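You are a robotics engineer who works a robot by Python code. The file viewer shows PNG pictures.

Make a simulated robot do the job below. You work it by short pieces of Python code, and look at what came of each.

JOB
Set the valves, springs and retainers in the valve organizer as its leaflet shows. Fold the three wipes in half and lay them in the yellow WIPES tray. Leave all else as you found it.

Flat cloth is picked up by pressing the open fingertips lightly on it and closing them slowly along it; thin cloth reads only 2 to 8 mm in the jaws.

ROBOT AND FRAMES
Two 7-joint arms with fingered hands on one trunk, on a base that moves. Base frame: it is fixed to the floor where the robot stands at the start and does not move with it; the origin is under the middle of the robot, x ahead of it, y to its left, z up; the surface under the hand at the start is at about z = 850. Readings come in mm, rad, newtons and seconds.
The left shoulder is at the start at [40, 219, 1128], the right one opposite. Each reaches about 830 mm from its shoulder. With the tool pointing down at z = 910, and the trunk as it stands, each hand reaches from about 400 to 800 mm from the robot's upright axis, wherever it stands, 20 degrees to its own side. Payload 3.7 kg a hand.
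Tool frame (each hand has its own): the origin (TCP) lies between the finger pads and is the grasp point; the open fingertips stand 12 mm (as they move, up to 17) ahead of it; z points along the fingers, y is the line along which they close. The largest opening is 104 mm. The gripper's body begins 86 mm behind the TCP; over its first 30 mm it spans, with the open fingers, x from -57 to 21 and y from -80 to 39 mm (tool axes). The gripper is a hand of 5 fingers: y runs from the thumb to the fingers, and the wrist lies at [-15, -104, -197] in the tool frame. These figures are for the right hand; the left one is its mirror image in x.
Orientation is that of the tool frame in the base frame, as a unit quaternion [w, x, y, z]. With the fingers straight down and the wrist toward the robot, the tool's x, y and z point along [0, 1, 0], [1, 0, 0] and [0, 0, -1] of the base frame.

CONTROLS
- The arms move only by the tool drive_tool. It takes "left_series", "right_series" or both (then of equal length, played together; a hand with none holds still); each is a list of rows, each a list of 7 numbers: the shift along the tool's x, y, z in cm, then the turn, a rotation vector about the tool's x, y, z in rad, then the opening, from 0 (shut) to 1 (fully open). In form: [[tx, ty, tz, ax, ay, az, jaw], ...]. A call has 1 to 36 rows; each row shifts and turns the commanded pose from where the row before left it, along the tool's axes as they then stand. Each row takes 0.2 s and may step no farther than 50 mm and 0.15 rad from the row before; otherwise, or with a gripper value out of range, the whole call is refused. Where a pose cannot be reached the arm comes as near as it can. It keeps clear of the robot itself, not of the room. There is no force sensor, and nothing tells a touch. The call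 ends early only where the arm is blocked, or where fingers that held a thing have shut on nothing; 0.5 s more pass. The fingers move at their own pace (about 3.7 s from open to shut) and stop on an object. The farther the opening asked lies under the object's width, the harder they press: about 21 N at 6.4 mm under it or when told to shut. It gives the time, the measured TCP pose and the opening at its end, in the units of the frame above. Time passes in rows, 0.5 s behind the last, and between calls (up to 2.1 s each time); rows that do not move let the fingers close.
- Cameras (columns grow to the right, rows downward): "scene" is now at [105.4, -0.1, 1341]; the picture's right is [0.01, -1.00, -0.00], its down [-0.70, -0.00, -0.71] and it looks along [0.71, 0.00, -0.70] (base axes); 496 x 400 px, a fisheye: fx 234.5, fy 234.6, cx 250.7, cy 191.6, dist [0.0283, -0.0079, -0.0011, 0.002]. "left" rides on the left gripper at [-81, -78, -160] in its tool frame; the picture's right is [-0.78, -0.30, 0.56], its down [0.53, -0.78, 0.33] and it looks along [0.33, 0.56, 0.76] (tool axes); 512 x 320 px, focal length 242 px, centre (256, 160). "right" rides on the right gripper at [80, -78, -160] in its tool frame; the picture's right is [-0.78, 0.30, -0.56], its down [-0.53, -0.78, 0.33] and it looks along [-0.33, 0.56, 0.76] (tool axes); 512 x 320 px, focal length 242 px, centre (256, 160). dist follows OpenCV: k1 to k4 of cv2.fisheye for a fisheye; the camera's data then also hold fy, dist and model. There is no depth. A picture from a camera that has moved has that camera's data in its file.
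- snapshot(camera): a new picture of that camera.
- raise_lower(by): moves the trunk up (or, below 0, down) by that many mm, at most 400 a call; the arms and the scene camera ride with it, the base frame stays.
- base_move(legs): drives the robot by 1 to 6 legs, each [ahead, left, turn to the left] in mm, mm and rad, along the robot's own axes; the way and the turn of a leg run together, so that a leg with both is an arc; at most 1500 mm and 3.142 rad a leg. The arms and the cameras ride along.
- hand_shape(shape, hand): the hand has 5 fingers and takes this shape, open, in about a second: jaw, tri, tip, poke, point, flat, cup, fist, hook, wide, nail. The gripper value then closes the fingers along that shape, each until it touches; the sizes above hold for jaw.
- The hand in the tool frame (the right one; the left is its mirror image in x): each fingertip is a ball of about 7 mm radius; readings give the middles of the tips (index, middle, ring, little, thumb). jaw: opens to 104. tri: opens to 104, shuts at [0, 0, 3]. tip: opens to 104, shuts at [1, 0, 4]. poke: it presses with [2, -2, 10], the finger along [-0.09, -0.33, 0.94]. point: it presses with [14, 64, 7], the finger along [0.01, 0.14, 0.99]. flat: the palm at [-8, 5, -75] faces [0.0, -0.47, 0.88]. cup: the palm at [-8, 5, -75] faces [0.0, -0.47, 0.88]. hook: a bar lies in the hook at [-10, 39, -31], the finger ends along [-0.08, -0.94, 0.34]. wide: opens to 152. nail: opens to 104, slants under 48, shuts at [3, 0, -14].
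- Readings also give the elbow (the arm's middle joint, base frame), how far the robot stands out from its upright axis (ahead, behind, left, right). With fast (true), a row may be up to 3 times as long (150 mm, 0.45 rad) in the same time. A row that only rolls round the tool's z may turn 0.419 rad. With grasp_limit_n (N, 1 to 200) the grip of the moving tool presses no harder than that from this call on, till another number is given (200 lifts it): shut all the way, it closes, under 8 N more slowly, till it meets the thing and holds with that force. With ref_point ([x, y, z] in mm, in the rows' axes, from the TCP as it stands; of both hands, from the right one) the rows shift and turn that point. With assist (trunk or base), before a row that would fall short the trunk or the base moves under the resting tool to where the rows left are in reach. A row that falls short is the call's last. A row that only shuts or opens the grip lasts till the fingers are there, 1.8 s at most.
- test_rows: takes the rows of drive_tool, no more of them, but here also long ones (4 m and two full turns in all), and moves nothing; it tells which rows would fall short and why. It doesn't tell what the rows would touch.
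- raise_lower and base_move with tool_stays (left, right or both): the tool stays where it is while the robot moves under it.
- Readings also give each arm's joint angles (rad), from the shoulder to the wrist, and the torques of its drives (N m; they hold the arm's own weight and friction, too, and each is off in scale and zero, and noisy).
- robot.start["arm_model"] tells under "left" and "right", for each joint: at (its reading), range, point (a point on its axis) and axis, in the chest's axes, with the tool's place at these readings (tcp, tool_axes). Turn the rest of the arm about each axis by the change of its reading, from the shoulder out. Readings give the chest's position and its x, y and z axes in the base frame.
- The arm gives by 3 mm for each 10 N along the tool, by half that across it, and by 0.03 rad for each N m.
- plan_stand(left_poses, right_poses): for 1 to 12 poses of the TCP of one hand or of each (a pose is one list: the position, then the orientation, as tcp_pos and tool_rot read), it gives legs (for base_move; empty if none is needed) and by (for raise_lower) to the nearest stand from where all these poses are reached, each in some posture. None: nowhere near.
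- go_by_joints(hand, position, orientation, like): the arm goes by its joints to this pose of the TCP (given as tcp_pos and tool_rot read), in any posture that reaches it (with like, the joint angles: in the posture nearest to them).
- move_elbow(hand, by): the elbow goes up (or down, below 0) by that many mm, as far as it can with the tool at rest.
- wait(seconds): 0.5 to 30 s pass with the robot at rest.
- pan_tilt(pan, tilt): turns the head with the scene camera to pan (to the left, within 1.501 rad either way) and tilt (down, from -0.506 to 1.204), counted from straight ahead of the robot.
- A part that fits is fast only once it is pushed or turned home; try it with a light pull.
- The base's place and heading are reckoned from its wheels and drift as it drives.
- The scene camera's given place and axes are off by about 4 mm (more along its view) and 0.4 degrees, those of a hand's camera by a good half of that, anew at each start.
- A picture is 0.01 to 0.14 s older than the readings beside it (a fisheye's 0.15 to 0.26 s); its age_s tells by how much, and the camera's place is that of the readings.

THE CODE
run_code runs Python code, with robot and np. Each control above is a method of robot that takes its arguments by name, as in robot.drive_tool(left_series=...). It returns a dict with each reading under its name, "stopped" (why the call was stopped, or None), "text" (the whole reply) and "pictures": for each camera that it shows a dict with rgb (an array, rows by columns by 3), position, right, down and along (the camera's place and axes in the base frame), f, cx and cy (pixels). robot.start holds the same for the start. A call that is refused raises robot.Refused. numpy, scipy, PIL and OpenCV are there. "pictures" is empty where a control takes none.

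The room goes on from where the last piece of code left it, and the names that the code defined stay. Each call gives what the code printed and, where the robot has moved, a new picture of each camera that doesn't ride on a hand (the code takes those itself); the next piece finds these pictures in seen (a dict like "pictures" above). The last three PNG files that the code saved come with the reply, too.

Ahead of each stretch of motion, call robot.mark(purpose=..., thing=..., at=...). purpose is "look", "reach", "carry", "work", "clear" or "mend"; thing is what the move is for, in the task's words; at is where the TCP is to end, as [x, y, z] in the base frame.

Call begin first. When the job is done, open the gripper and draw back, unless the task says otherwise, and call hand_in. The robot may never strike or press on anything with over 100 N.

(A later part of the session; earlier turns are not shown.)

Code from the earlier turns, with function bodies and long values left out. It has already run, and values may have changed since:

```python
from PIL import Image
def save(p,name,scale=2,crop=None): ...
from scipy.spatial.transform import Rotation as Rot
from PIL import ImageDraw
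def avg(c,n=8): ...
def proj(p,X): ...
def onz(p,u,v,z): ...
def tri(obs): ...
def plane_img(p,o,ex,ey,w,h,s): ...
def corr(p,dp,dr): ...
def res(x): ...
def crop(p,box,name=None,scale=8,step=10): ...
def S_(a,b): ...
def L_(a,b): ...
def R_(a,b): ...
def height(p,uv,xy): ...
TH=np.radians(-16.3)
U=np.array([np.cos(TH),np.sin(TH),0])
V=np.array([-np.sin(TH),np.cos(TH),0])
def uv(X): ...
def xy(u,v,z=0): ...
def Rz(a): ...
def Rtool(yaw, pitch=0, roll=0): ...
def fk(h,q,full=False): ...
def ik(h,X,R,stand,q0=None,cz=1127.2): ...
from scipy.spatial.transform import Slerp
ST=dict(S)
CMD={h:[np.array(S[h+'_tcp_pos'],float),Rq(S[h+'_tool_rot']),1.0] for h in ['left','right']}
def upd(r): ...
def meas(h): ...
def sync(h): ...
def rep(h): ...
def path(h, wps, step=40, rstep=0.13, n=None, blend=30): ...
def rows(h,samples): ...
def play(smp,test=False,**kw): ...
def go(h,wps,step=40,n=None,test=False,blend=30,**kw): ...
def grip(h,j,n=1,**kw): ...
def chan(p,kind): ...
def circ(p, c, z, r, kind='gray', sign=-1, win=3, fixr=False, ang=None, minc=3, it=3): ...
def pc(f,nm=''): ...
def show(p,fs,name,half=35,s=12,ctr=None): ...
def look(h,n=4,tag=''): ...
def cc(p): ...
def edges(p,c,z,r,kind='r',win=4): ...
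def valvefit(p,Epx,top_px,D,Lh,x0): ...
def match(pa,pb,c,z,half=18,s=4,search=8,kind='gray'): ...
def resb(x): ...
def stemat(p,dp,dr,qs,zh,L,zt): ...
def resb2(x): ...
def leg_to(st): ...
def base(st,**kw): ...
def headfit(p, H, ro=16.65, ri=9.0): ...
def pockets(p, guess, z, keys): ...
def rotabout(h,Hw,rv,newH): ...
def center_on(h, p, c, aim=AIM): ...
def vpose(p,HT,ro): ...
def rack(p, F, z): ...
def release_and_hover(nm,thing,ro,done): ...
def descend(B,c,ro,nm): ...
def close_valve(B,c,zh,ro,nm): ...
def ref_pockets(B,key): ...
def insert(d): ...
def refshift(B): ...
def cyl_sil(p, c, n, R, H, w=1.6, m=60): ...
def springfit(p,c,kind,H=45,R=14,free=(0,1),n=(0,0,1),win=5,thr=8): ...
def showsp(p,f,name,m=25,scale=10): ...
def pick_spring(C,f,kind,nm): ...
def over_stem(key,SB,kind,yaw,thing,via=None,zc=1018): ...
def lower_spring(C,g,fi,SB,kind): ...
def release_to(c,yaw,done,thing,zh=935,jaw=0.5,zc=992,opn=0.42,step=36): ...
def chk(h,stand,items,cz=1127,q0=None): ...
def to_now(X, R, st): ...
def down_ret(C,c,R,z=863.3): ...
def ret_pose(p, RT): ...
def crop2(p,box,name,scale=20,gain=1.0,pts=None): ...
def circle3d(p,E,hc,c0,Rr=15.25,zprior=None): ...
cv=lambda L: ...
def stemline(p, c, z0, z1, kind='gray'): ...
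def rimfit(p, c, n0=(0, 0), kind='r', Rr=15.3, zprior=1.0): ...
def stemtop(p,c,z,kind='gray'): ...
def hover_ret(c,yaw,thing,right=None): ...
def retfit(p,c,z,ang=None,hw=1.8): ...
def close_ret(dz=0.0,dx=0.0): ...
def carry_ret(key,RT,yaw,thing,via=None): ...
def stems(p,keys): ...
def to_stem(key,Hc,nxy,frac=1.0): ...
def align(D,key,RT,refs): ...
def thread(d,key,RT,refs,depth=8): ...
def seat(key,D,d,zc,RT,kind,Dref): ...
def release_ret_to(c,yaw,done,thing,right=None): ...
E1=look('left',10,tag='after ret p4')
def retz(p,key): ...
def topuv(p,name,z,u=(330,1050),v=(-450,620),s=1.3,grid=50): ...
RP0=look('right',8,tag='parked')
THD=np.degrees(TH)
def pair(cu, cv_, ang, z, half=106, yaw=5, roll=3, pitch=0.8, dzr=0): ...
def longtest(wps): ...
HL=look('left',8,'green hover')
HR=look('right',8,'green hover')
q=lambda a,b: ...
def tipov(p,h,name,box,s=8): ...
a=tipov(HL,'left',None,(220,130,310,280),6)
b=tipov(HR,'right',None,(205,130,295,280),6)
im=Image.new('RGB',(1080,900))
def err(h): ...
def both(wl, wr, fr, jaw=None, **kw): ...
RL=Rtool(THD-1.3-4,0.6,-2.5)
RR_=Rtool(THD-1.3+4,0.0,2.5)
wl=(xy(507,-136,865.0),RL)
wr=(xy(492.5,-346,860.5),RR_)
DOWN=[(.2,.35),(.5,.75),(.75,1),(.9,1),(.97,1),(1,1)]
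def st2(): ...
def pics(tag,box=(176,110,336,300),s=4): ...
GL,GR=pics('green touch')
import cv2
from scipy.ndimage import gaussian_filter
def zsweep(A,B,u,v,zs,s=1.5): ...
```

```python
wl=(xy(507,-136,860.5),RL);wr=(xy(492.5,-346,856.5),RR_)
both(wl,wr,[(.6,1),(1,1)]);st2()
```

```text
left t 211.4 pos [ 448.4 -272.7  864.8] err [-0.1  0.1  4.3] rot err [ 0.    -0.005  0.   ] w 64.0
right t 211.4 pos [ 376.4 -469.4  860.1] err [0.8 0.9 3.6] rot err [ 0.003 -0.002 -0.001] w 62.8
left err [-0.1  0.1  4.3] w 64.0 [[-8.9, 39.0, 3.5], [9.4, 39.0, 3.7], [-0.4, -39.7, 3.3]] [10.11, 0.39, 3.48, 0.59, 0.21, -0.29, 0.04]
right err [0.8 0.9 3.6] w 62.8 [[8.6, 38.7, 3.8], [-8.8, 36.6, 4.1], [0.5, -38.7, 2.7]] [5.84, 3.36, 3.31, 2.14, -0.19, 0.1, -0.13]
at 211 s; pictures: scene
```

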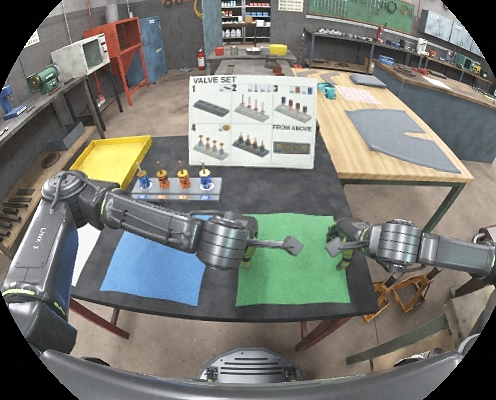

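```python
robot.mark(purpose='work',thing='pinch the green wipe on its midline to fold it',at=[float(a) for a in CMD['left'][0]])
def pinch(up=0.8,j0=0.62,n=10):
    sm={h:[(CMD[h][0]+[0,0,up],CMD[h][1],j) for j in list(np.linspace(j0,0,n+1)[1:])+[0.0]] for h in ('left','right')}
    return play(sm,grasp_limit_n=200)
r=pinch();print(r['stopped']);st2();GL2,GR2=pics('green pinched',(126,60,386,320),3)
S=avg('scene',6);crop(S,(215,190,385,320),'b.png',7)
```

```text
STOPPED stopped in row 3 (right hand): the held thing left the tool; the commanded pose is now the measured one
left t 214.1 pos [ 450.5 -272.9  863.5] err [ 2.  -0.1  2.2] rot err [ 0.003 -0.003  0.003] w 22.4
right t 214.1 pos [ 378.5 -469.6  860.5] err [2.9 0.7 3.2] rot err [ 0.002 -0.004 -0.001] w 48.4
stopped in row 3 (right hand): the held thing left the tool; the commanded pose is now the measured one
left err [0. 0. 0.] w 22.4 [[-7.9, 17.3, 3.0], [8.8, 15.9, 2.6], [-1.5, -9.1, -0.6]] [11.33, 0.35, 4.82, 1.98, 0.05, 0.06, 0.02]
right err [0. 0. 0.] w 48.4 [[8.7, 29.4, 4.3], [-9.8, 31.1, 5.0], [-1.2, -35.3, 2.9]] [7.27, 3.33, 4.38, 2.16, -0.25, -0.01, -0.08]
at 215 s; pictures: scene, a.png, b.png
```

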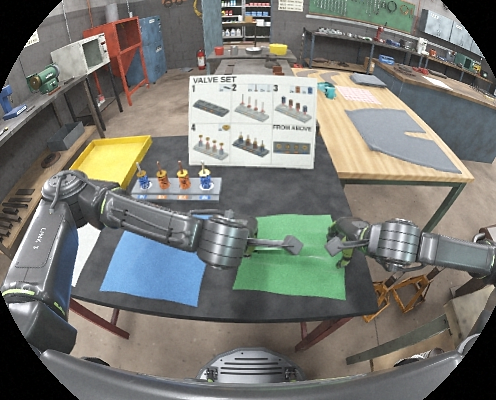

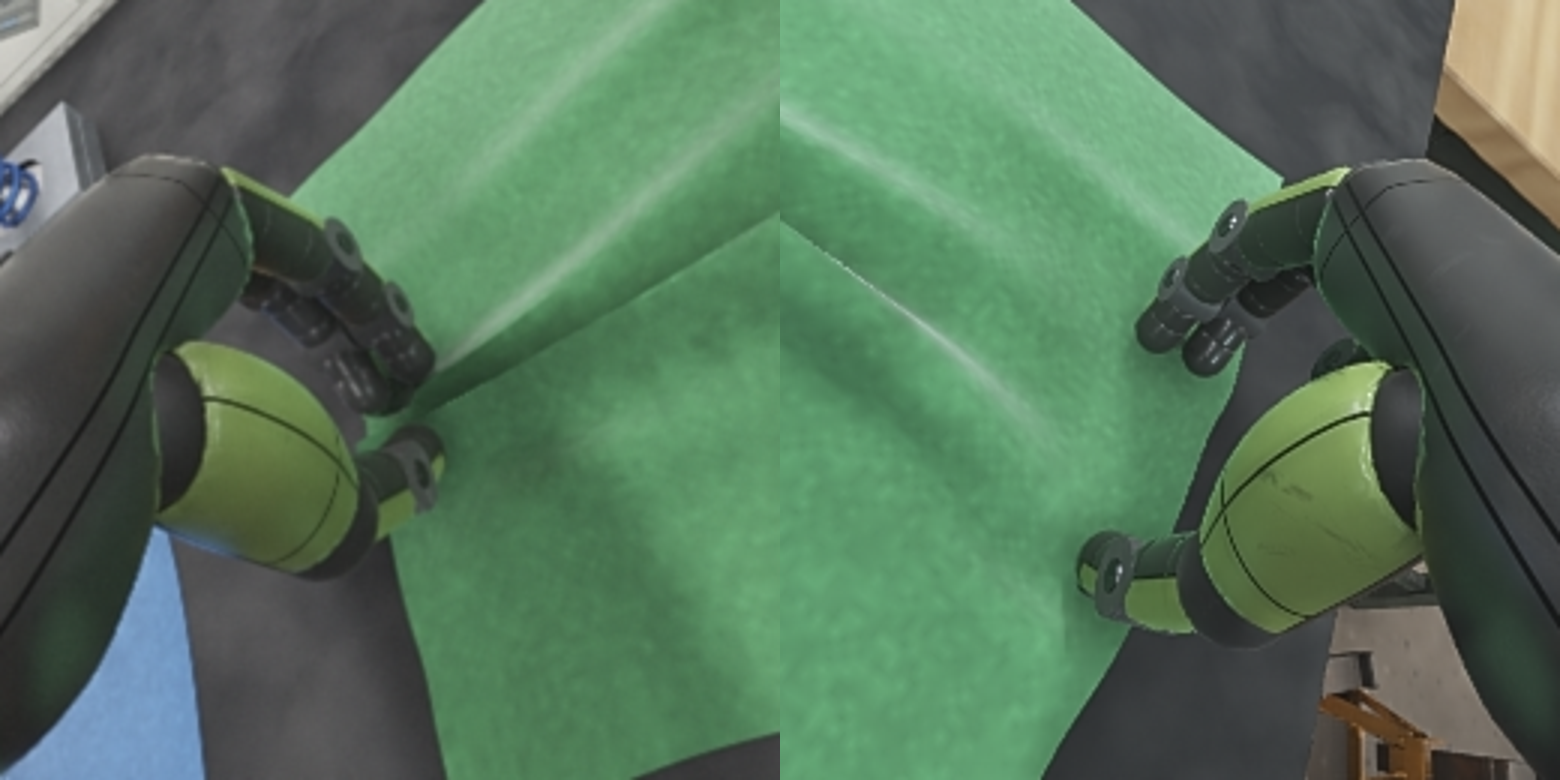

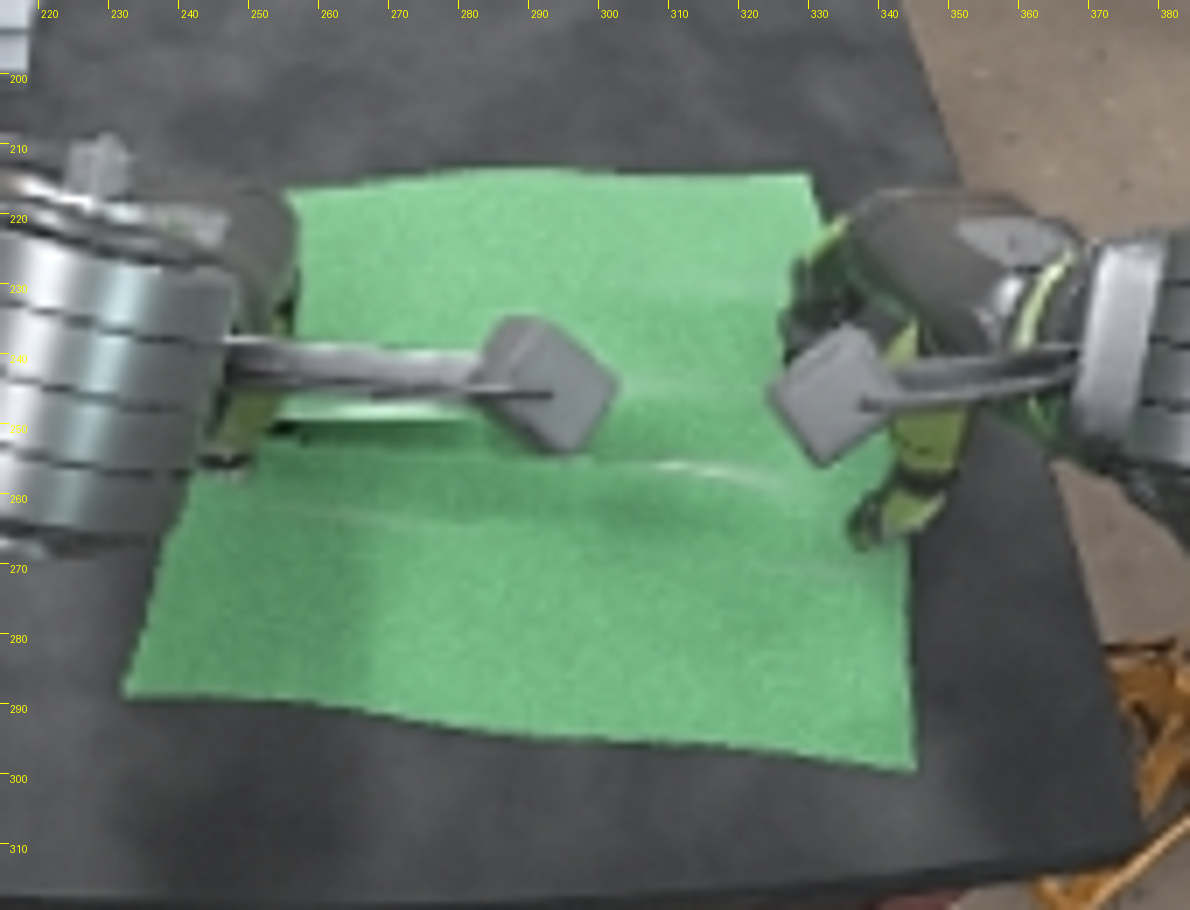

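```python
sm={'left':[(CMD['left'][0]-[0,0,1.5],CMD['left'][1],j) for j in (0.12,0.0,0.0)],'right':[(CMD['right'][0]-[0,0,2.5],CMD['right'][1],j) for j in (0.3,0.0,0.0)]}
r=play(sm);print(r['stopped']);st2();GL2,GR2=pics('green pinched',(126,60,386,320),3)
S=avg('scene',6);topuv(S,'b.png',851,(350,660),(-410,-90),3,20)
```

```text
left t 220.2 pos [ 448.6 -273.5  864.6] err [-1.9 -0.6  2.6] rot err [-0.004  0.002 -0.004] w 4.4
right t 220.2 pos [ 378.8 -469.7  860.3] err [ 0.3 -0.1  2.3] rot err [0.002 0.001 0.   ] w 45.2
None
left err [-1.9 -0.6  2.6] w 4.4 [[-9.0, 11.1, 3.6], [10.2, 4.3, 0.8], [-3.2, -2.1, -0.3]] [10.35, 0.89, 3.67, -0.27, -0.16, -0.35, 0.01]
right err [ 0.3 -0.1  2.3] w 45.2 [[8.7, 29.4, 4.3], [-9.1, 30.1, 4.0], [-0.3, -30.4, 2.7]] [5.51, 3.39, 2.66, 2.22, 0.03, 0.07, -0.06]
at 220 s; pictures: scene, a.png, b.png
```

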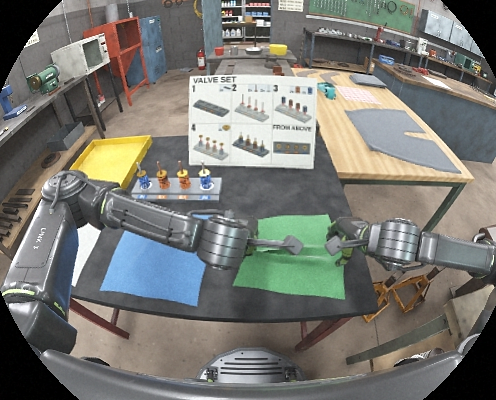

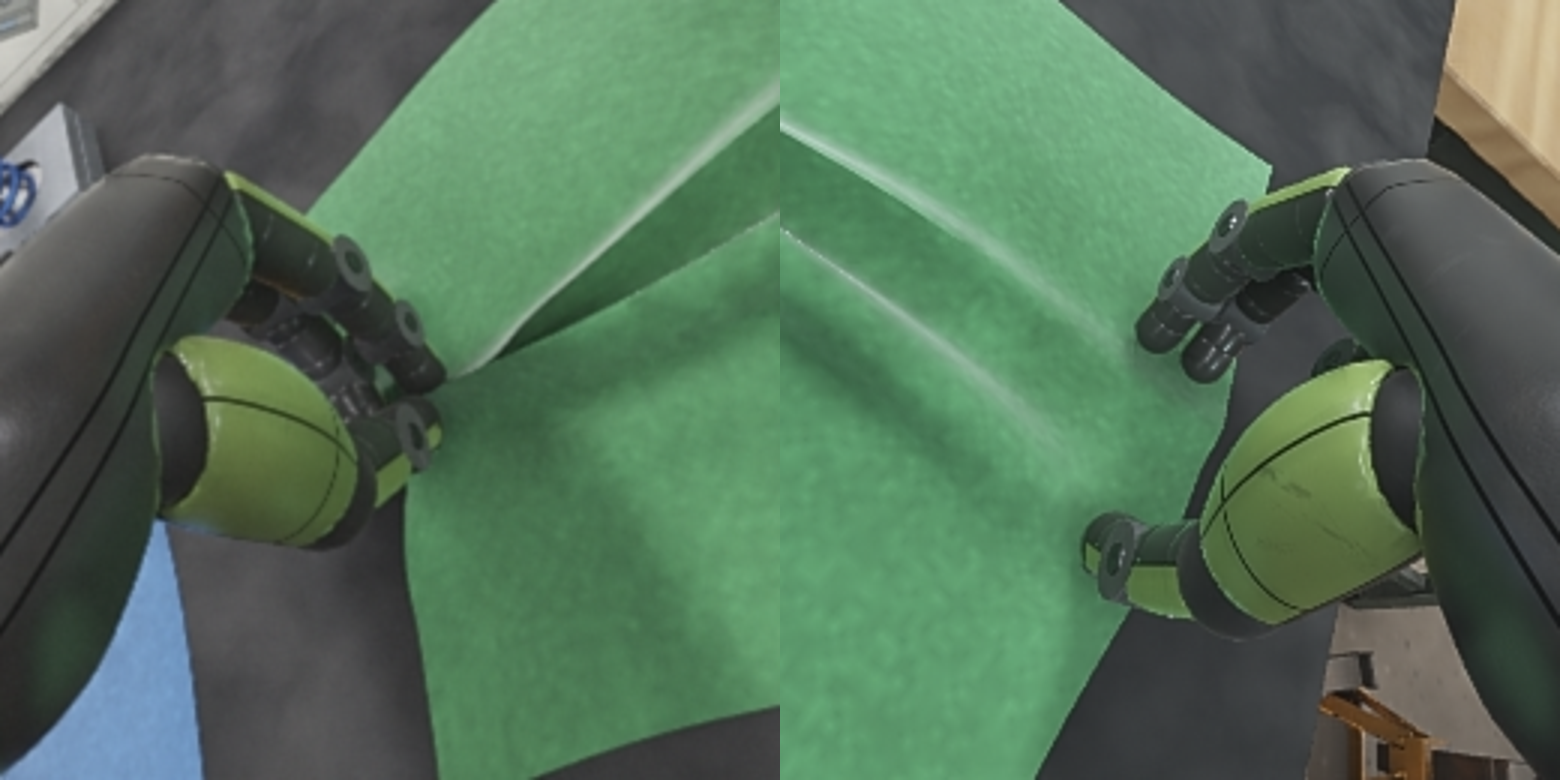

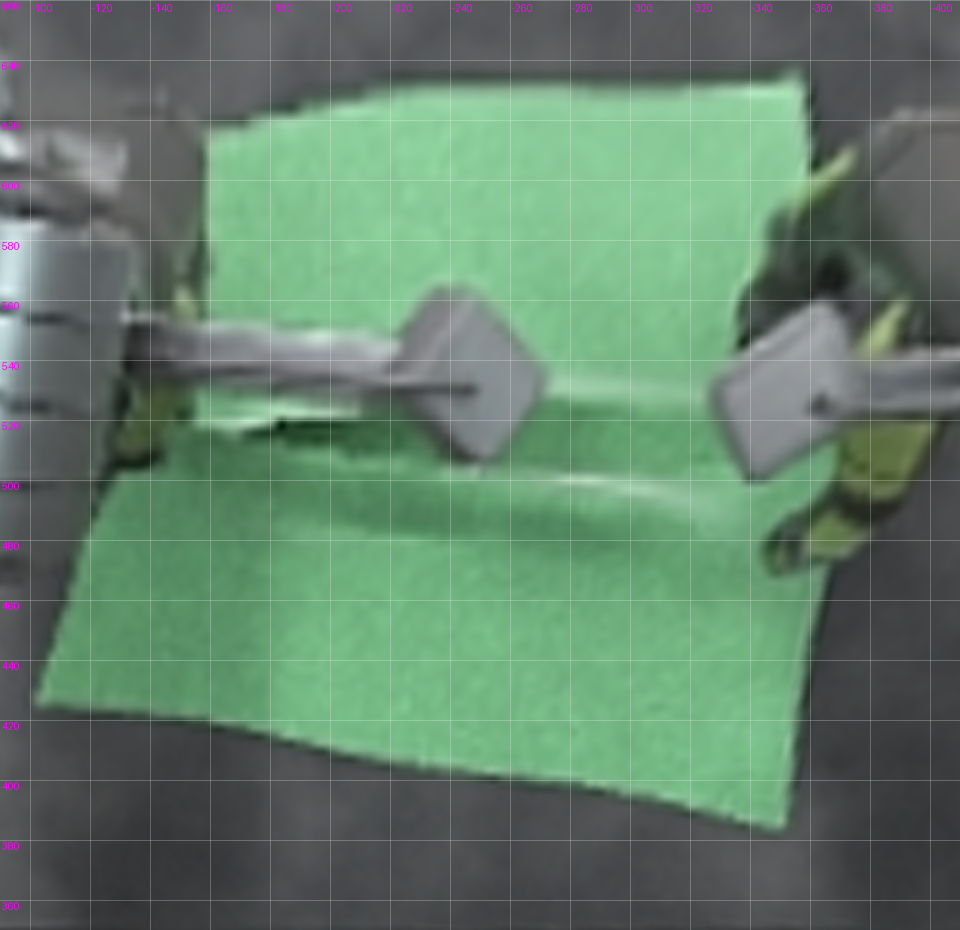

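```python
crop2(GL2,(220,140,340,250),'a.png',10,0.6);crop2(GR2,(190,130,310,270),'b.png',8,0.6);print(r['text'][:1500])
```

```text
clock: 220.2
left_tcp_pos: [448.6, -273.5, 864.6]
left_tool_rot: [0.017, 0.827, 0.561, -0.015]
left_width: 4.4
left_shape: tri
left_fingertips: [[-9.0, 11.1, 3.6], [10.2, 4.3, 0.8], [24.8, -3.9, -65.3], [37.1, -4.9, -70.1], [-3.2, -2.1, -0.3]]
left_joint angles: [1.452, 0.415, -1.719, 2.206, 0.71, -1.546, 1.761]
left_joint torques: [10.35, 0.89, 3.67, -0.27, -0.16, -0.35, 0.01]
left_elbow: [484.0, 51.8, 1091.0]
right_tcp_pos: [378.8, -469.7, 860.3]
right_tool_rot: [-0.014, 0.786, 0.618, 0.019]
right_width: 45.2
right_shape: tri
right_fingertips: [[8.7, 29.4, 4.3], [-9.1, 30.1, 4.0], [-25.2, -6.8, -54.6], [-36.8, -8.1, -61.4], [-0.3, -30.4, 2.7]]
right_joint angles: [1.052, 1.161, -1.326, 2.452, -2.489, 1.333, -1.829]
right_joint torques: [5.51, 3.39, 2.66, 2.22, 0.03, 0.07, -0.06]
right_elbow: [93.1, -701.1, 1062.0]
left joints allow a turn about the tool's z of: [1.222, -1.396]
right joints allow a turn about the tool's z of: [5.236, -0.698]
trunk travel left (down, up): [-366.0, 105.0]
robot x, y, heading: [73.2, -172.1, -0.279]
stands out: [450.0, 360.0, 390.0, 570.0]
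chest position: [70.9, -173.3, 1128.5]
chest axes: [[0.9614, -0.275, -0.0005], [0.275, 0.9614, 0.0009], [0.0003, -0.001, 1.0]]
head pan, tilt: [0.005, 0.775]
at 220 s; pictures: a.png, b.png
```

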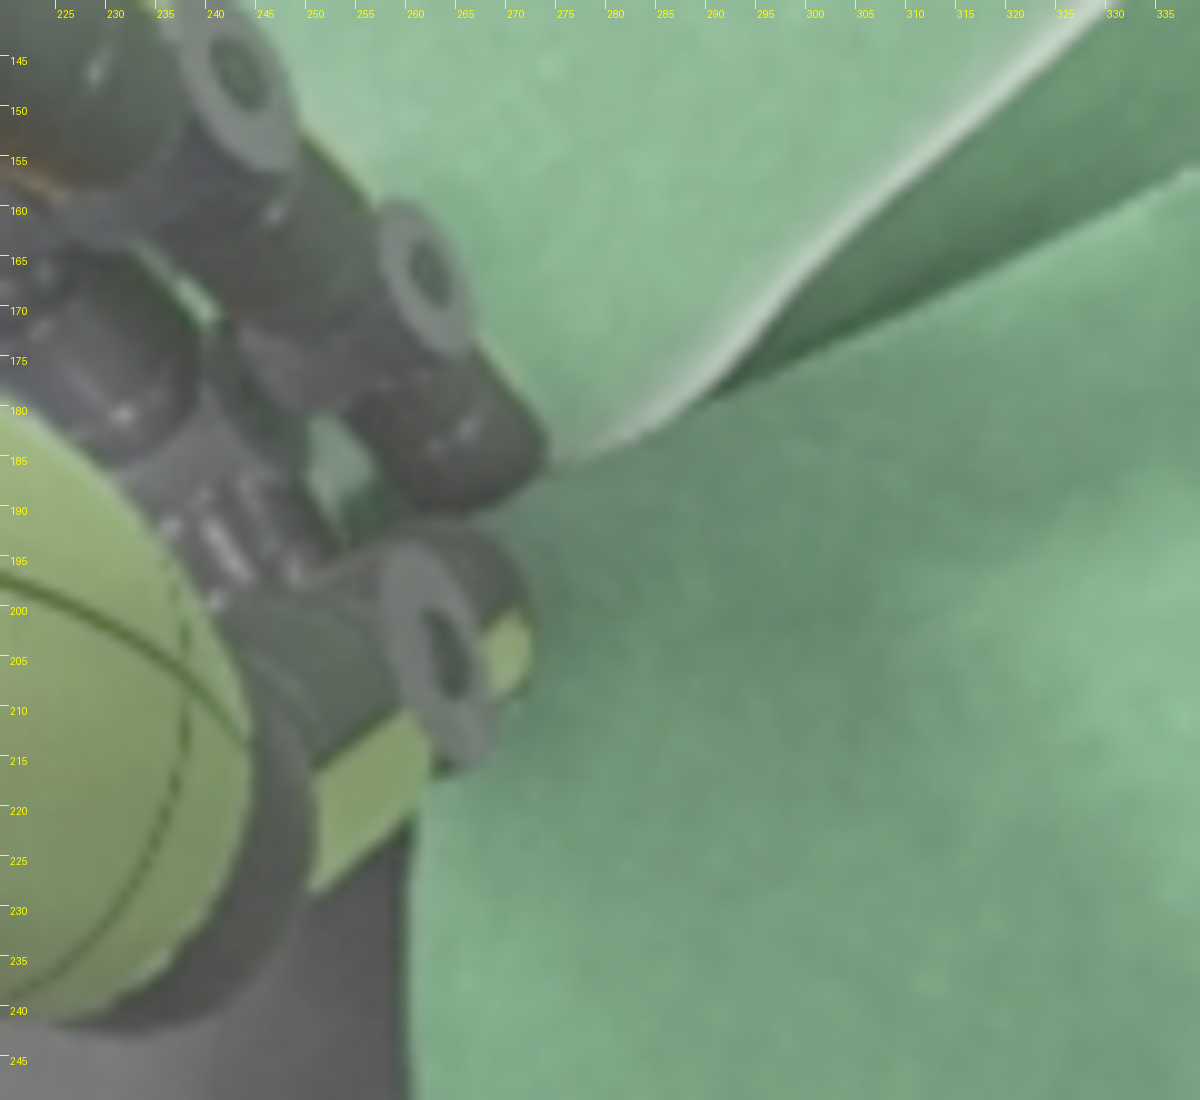

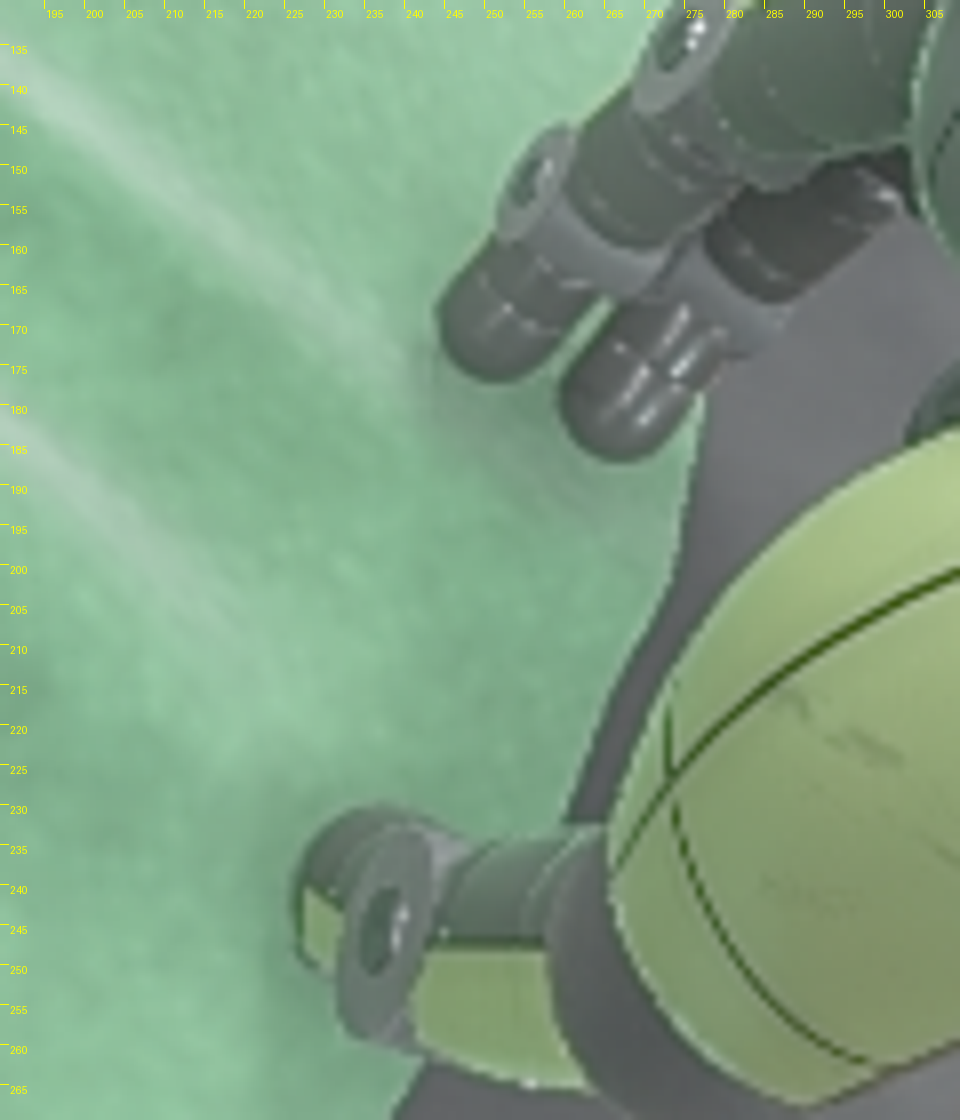

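```python
p=CMD['right'][0];R=CMD['right'][1]
r=play({'right':[(p+[0,0,0.8],R,0.0),(p+[0,0,1.6],R,0.0),(p+[0,0,1.6],R,0.0)]});print(r['stopped']);st2();GL2,GR2=pics('green pinched',(126,60,386,320),3)
```

```text
right t 221.0 pos [ 377.6 -470.2  860.3] err [-0.9 -0.6  0.7] rot err [ 0.001 -0.002 -0.   ] w 46.4
None
left err [-1.9 -0.6  2.6] w 4.4 [[-9.0, 11.1, 3.6], [10.2, 4.3, 0.8], [-3.2, -2.1, -0.3]] [10.16, 0.76, 3.71, -0.24, -0.11, -0.3, -0.01]
right err [-0.9 -0.6  0.7] w 46.4 [[8.7, 29.4, 4.3], [-9.1, 30.1, 4.0], [-0.5, -32.1, 3.2]] [7.25, 3.06, 4.23, 2.04, -0.13, 0.13, -0.09]
at 221 s; pictures: scene, a.png
```

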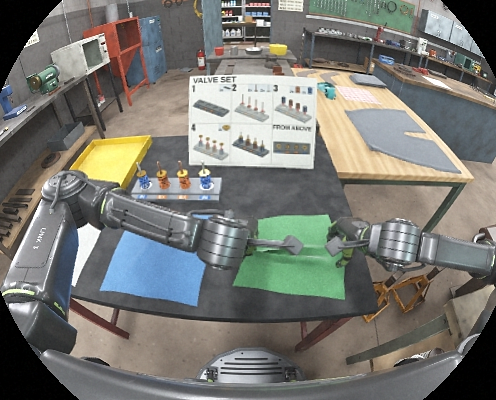

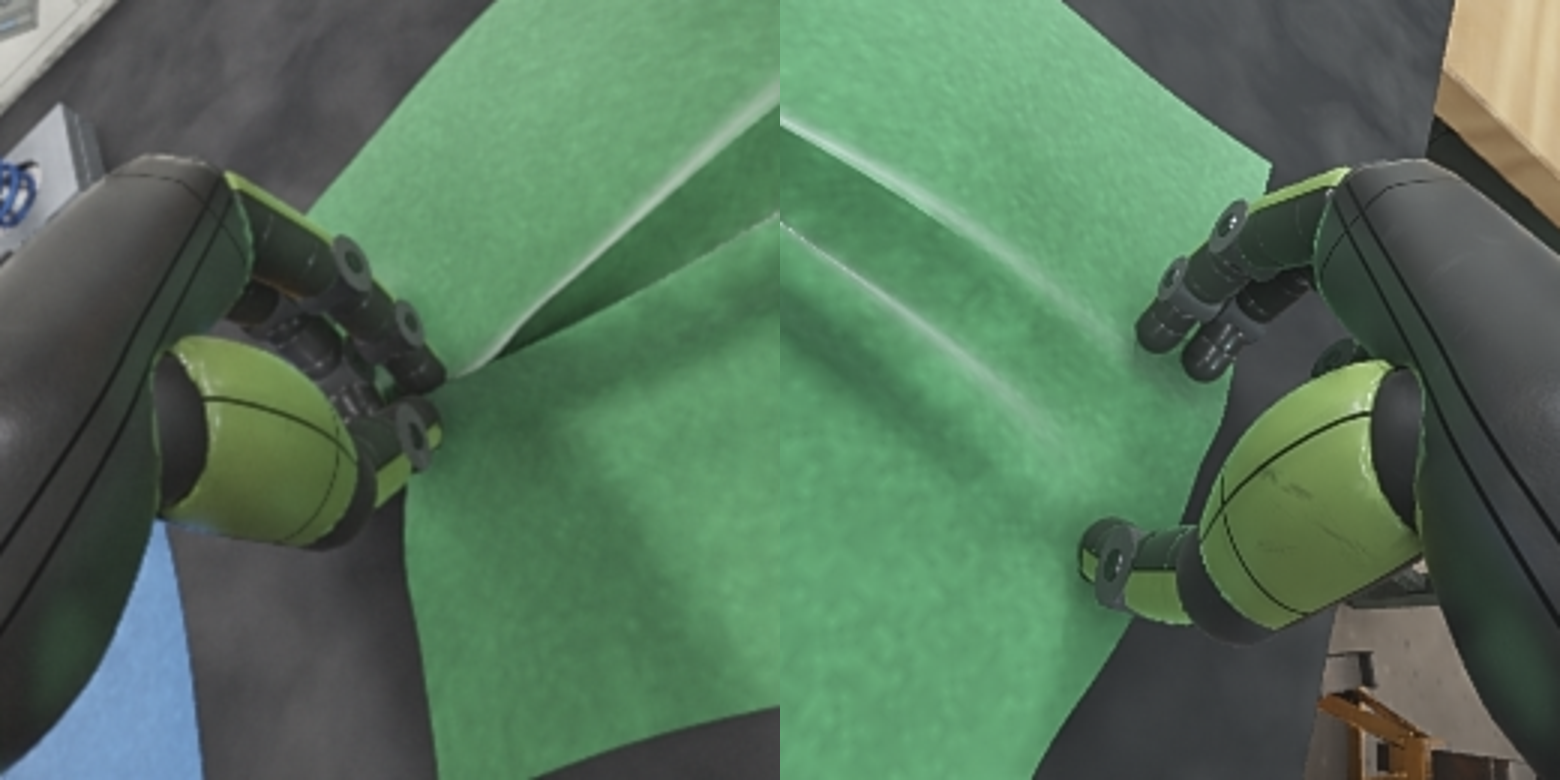

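```python
robot.mark(purpose='mend',thing='right pinch on the green wipe',at=[float(a) for a in CMD['right'][0]])
p=CMD['right'][0].copy();R=Rtool(THD-1.3+4,0.8,2.5)
r=play({'right':[(p+[0,0,0.5],R,0.52),(p+[0,0,0.5],R,0.52)]});st2()
p[2]=858.4
r=play({'right':[(p,R,0.52),(p,R,0.0),(p,R,0.0)]});print(r['stopped']);st2();GL2,GR2=pics('green pinched',(126,60,386,320),3)
```

```text
right t 221.9 pos [ 377.3 -469.8  860. ] err [-1.2 -0.2 -0.1] rot err [ 0.002 -0.002 -0.001] w 55.6
left err [-1.9 -0.6  2.6] w 4.4 [[-9.0, 11.1, 3.6], [10.2, 4.3, 0.8], [-3.2, -2.1, -0.3]] [10.26, 1.01, 3.85, -0.39, -0.13, -0.29, -0.04]
right err [-1.2 -0.2 -0.1] w 55.6 [[8.4, 34.0, 4.0], [-9.7, 34.0, 4.0], [0.5, -37.4, 2.1]] [7.22, 4.07, 4.42, 2.74, -0.14, -0.09, -0.15]
right t 225.1 pos [ 377.1 -469.3  858.5] err [-1.4  0.3  0.1] rot err [ 0.005 -0.003  0.   ] w 4.4
None
left err [-2.  -0.6  2.8] w 3.6 [[-9.0, 11.1, 3.6], [10.2, 4.3, 0.8], [-2.7, -2.0, 1.1]] [10.65, 0.79, 4.04, -0.22, -0.08, -0.28, -0.02]
right err [-1.4  0.3  0.1] w 4.4 [[8.2, -3.0, 2.1], [-9.5, -1.3, -1.0], [0.5, -11.2, -0.5]] [6.87, 4.34, 4.24, 2.13, -0.69, -0.19, -0.01]
at 225 s; pictures: scene, a.png
```

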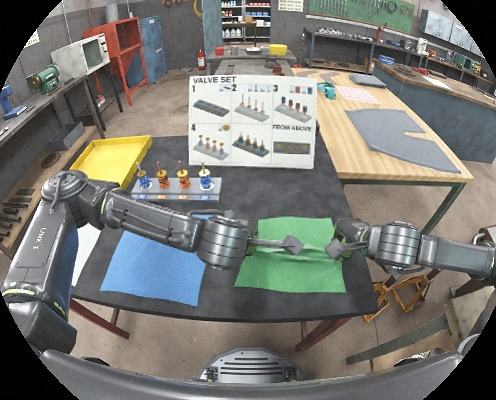

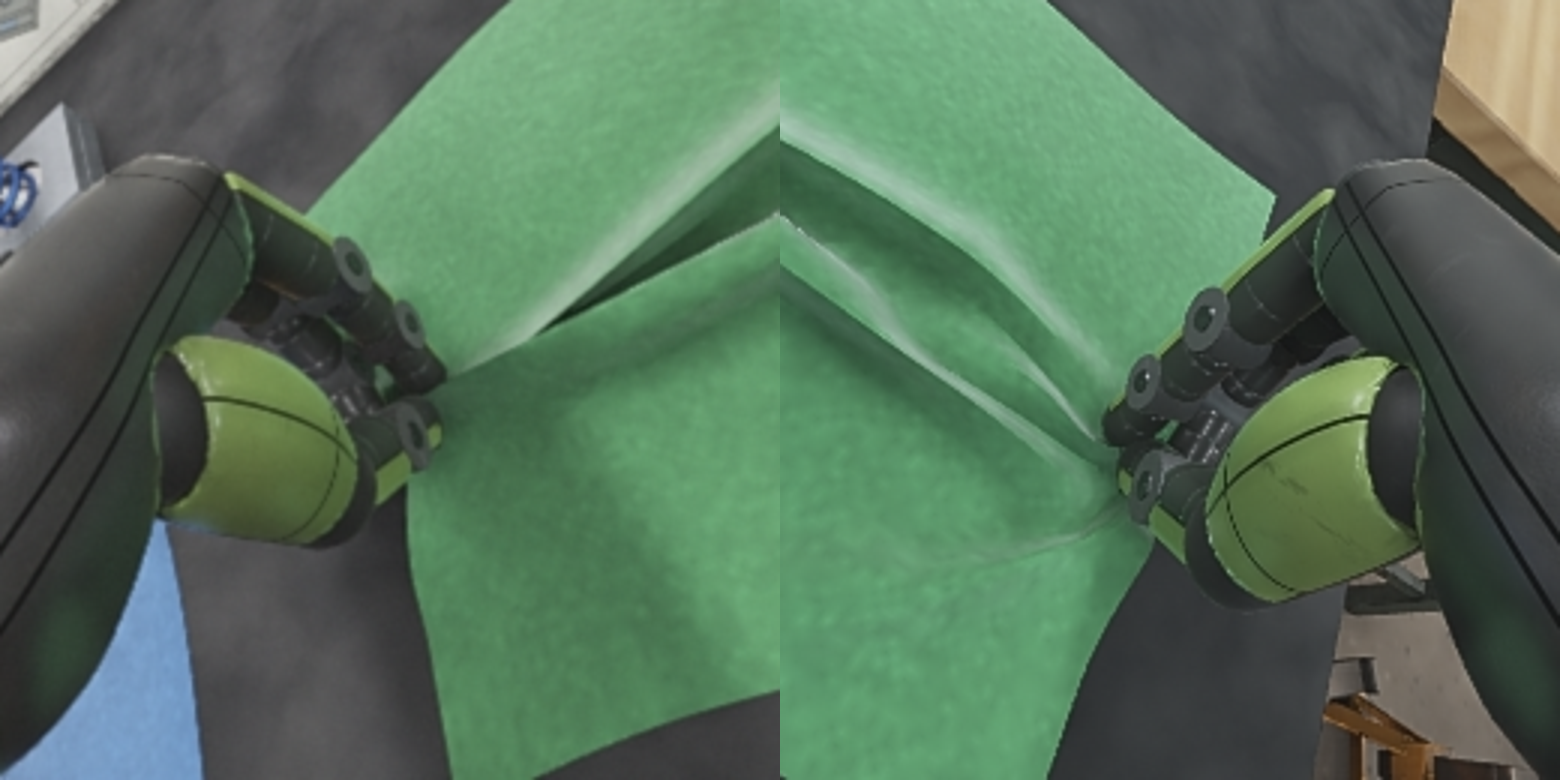

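```python
robot.mark(purpose='work',thing='lift the green wipe by its midline so that it folds',at=[float(a) for a in xy(507,-136,1025)])
def lift(z,dzr=-4.5,fr=(.03,.09,.18,.3,.44,.6,.75,.88,.96,1)):
    return both((np.r_[CMD['left'][0][:2],z],CMD['left'][1]),(np.r_[CMD['right'][0][:2],z+dzr],CMD['right'][1]),[(a,a) for a in fr],jaw=0.0)
r=lift(1025);print(r['stopped']);st2()
robot.wait(seconds=0.5) if False else None
GL3=look('left',4,'green hang');GR3=look('right',4,'green hang');save(GL3,'a.png',2.2);save(GR3,'b.png',2.2)
S=avg('scene',6);crop(S,(200,140,400,320),'c.png',6)
```

```text
left t 227.7 pos [ 449.2 -272.8 1024.9] err [-1.3  0.1 -0.1] rot err [-0.001  0.004 -0.003] w 3.2
right t 227.7 pos [ 377.2 -469.4 1019.7] err [-1.3  0.2 -0.8] rot err [ 0.002 -0.002  0.002] w 1.2
None
left err [-1.3  0.1 -0.1] w 3.2 [[-9.0, 11.1, 3.6], [10.2, 4.3, 0.8], [-2.7, -2.0, 1.1]] [12.15, 0.05, 5.88, -1.93, -0.63, -0.01, 0.12]
right err [-1.3  0.2 -0.8] w 1.2 [[7.7, -0.9, 3.1], [-9.8, -2.4, 1.2], [0.2, -9.5, -0.8]] [9.22, 1.41, 5.26, -1.19, -0.61, -0.28, -0.02]
at 229 s; pictures: scene, a.png, b.png, c.png
```

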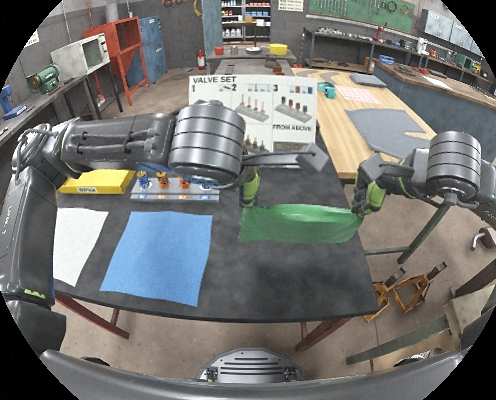

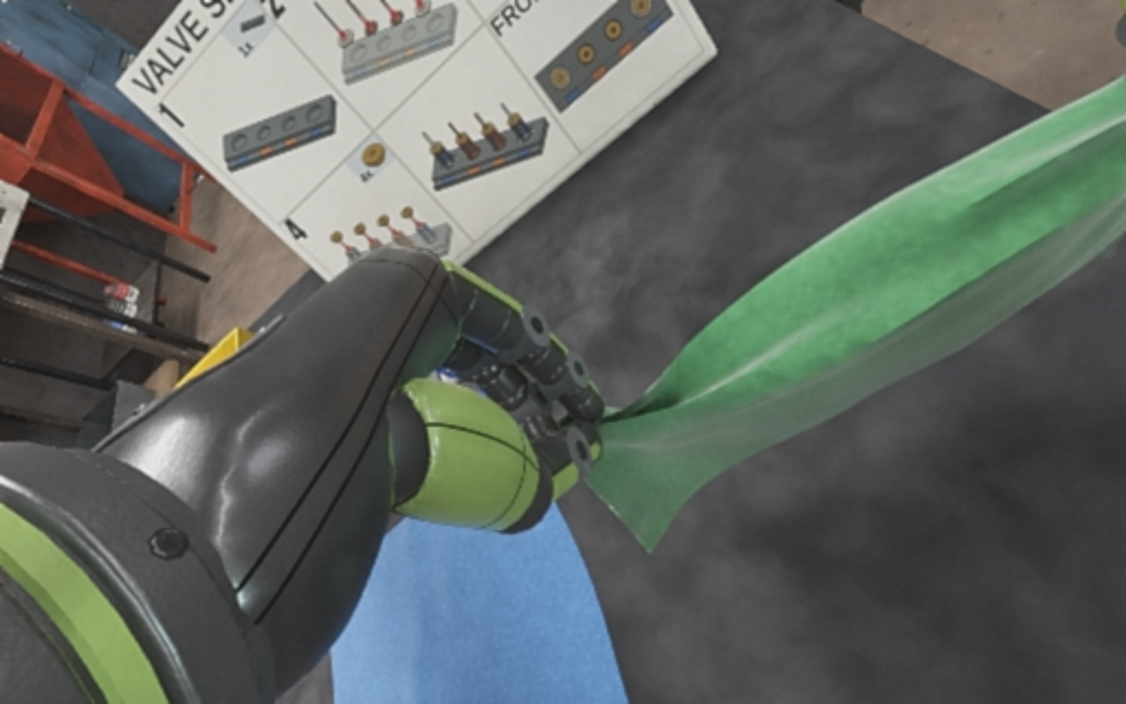

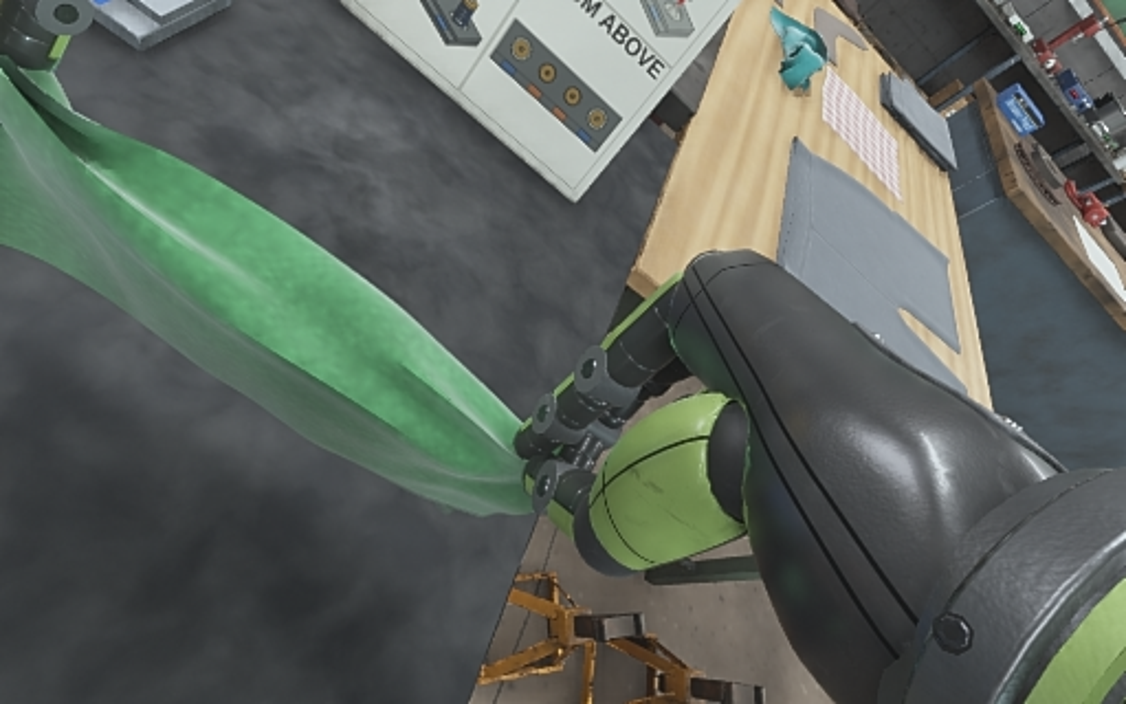

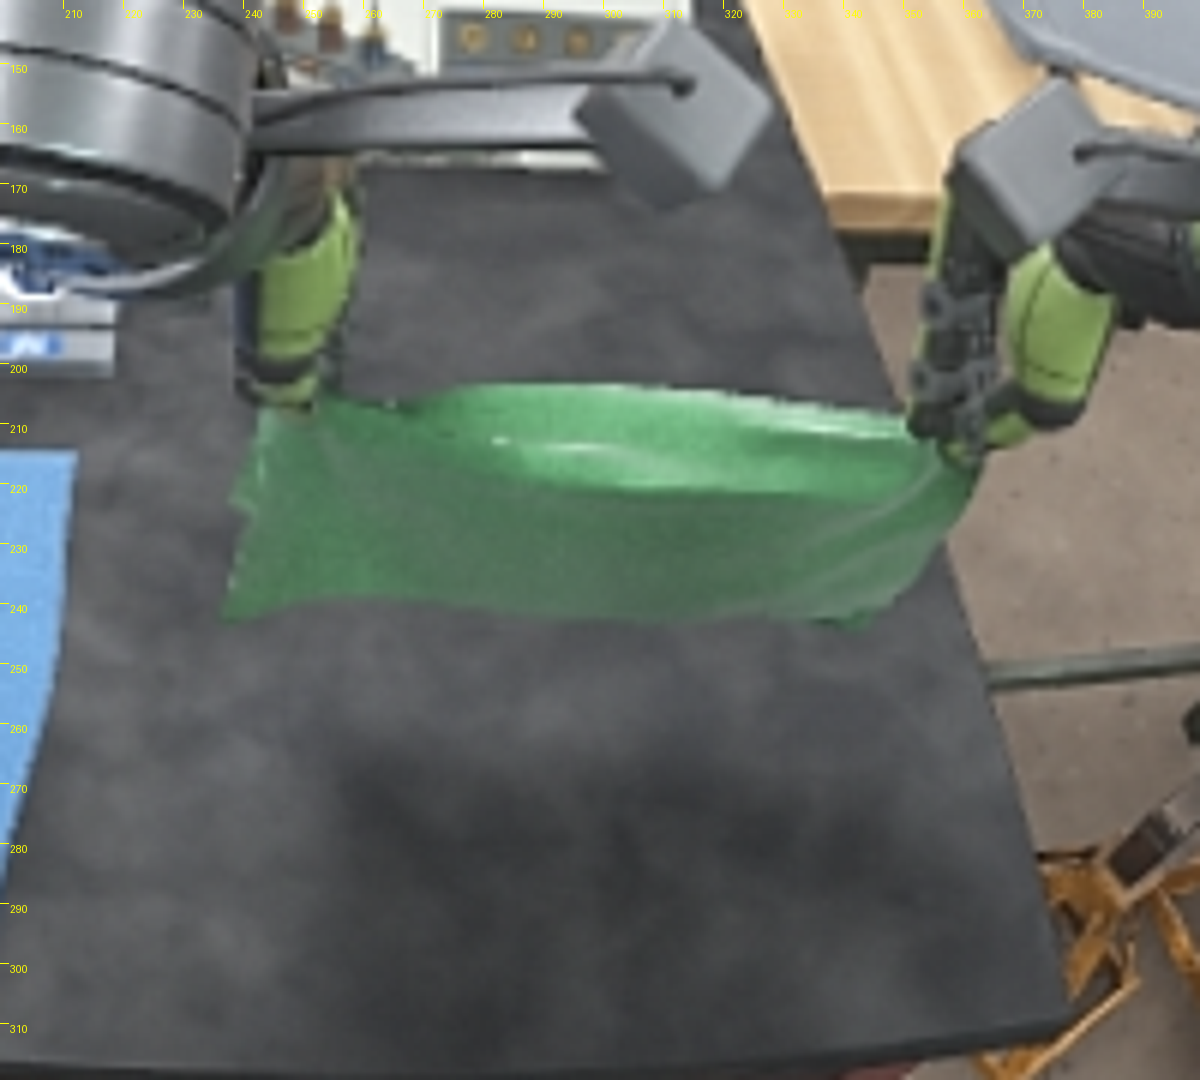

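```python
S0=robot.start['pictures']['scene'];crop(S0,(0,40,200,400),'a.png',3);crop(S,(0,40,200,400),'b.png',3)
T=np.r_[xy(175,330)[:2],TH]
qL=np.array(ST['left_joint angles']);qR=np.array(ST['right_joint angles'])
for h,vv,yw,rl,q0 in (('left',530,-4,-2.5,qL),('right',320,4,2.5,qR)):
    chk(h,T,[('hang',(620,vv,1025),yw,0,rl),('over',(900,vv,1015),yw,25,rl),('touch',(900,vv,965),yw,25,rl),('end',(790,vv,875),yw,30,rl)],q0=q0)
```

```text
left hang [ 1.68  1.05 -1.35  2.18  1.25 -1.45  1.08] err 0.0 elbow [387. 814.] 1151.0
left over [ 1.6   0.65 -1.56  1.29  0.86 -0.73  0.9 ] err 0.0 elbow [478. 725.] 1137.0
left touch [ 1.54  0.64 -1.61  1.28  0.74 -0.66  1.01] err 0.0 elbow [478. 724.] 1118.0
left end [ 1.29  0.89 -1.64  1.79  0.09 -0.8   1.55] err 0.0 elbow [419. 783.] 1066.0
right hang [ 1.58  0.39 -1.26  2.   -2.09  1.75 -1.73] err 0.0 elbow [513.   8.] 1137.0
right over [ 1.51  0.19 -1.38  1.1  -2.56  0.98 -2.09] err 0.0 elbow [527.  70.] 1112.0
right touch [ 1.42  0.2  -1.4   1.1  -2.65  0.93 -2.03] err 0.0 elbow [525.  69.] 1085.0
right end [ 1.83  0.12 -2.4   1.63 -2.81  1.01 -0.83] err 0.0 elbow [522.  88.] 1196.0
at 229 s; pictures: a.png, b.png
```

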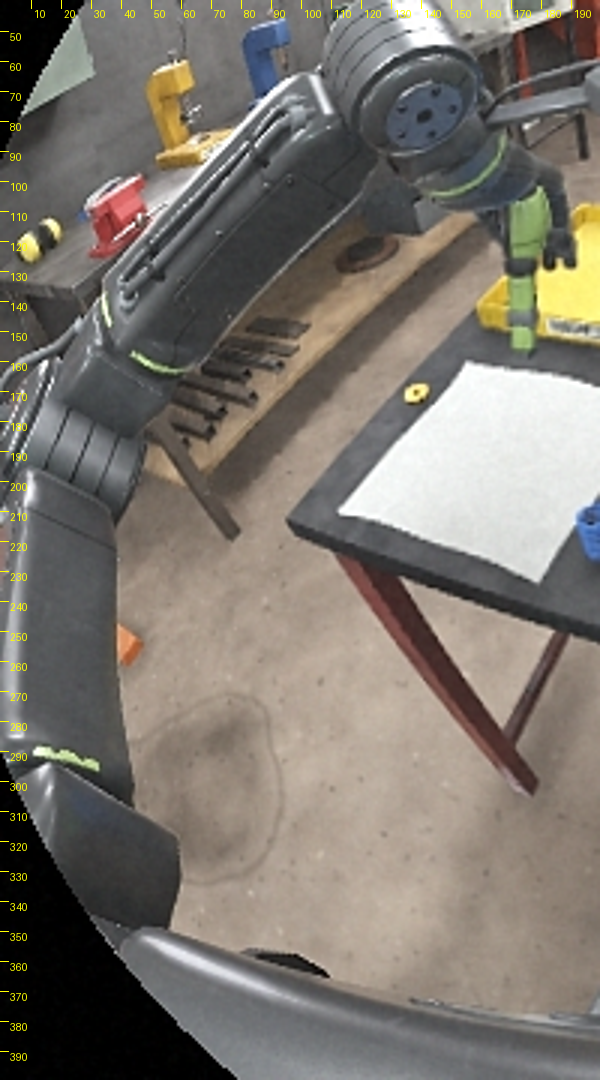

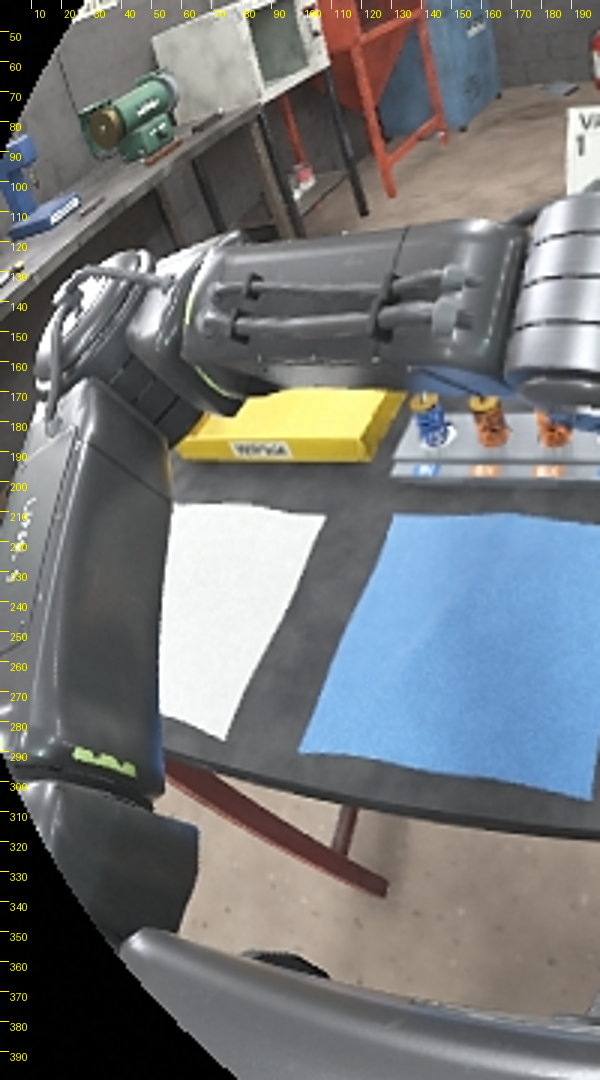

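```python
print('bench leg foot',uv(onz(S0,77,219,0)).round(),'orange',uv(onz(S0,45,255,0)).round(),'table leg',uv(onz(S0,174,303,0)).round(),uv(onz(S,128,337,0)).round())
print('bench top corner',uv(onz(S0,10,137,850)).round())
```

```text
bench leg foot [ 652. 1769.] orange [ 222. 1817.] table leg [378. 587.] [386. 564.]
bench top corner [ 623. 2084.]
at 229 s; pictures: none, as the robot has not moved
```

```python
robot.mark(purpose='carry',thing='folded green wipe to the WIPES tray',at=[float(a) for a in xy(790,530,875)])
base(T);st2()
S=avg('scene',10);topuv(S,'a.png',851,(330,1100),(-100,700),1.4);GL3=look('left',4,'green hang T');GR3=look('right',4,'green hang T');save(GL3,'b.png',2.2);save(GR3,'c.png',2.2)
```

```text
leg [ 57.742 474.482  -0.005]
stand [255.    265.7    -0.284] wanted [260.586 267.619  -0.284] t 231.7
left t 231.7 pos [ 634.3  161.9 1024.7] err [ 2.5 -1.1 -0.3] rot err [ 0.001  0.003 -0.005] w 3.2
right t 231.7 pos [ 561.4  -34.8 1019.8] err [ 2.6 -1.5 -0.7] rot err [ 0.002 -0.002 -0.001] w 1.2
left err [ 2.5 -1.1 -0.3] w 3.2 [[-9.0, 11.1, 3.6], [10.2, 4.3, 0.8], [-2.7, -2.0, 1.1]] [11.63, 0.82, 5.82, -2.61, -0.63, 0.0, 0.06]
right err [ 2.6 -1.5 -0.7] w 1.2 [[7.7, -0.9, 3.1], [-9.8, -2.4, 1.2], [0.2, -9.5, -0.8]] [8.53, 0.25, 5.04, -1.17, -0.7, -0.36, -0.04]
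at 232 s; pictures: scene, a.png, b.png, c.png
```

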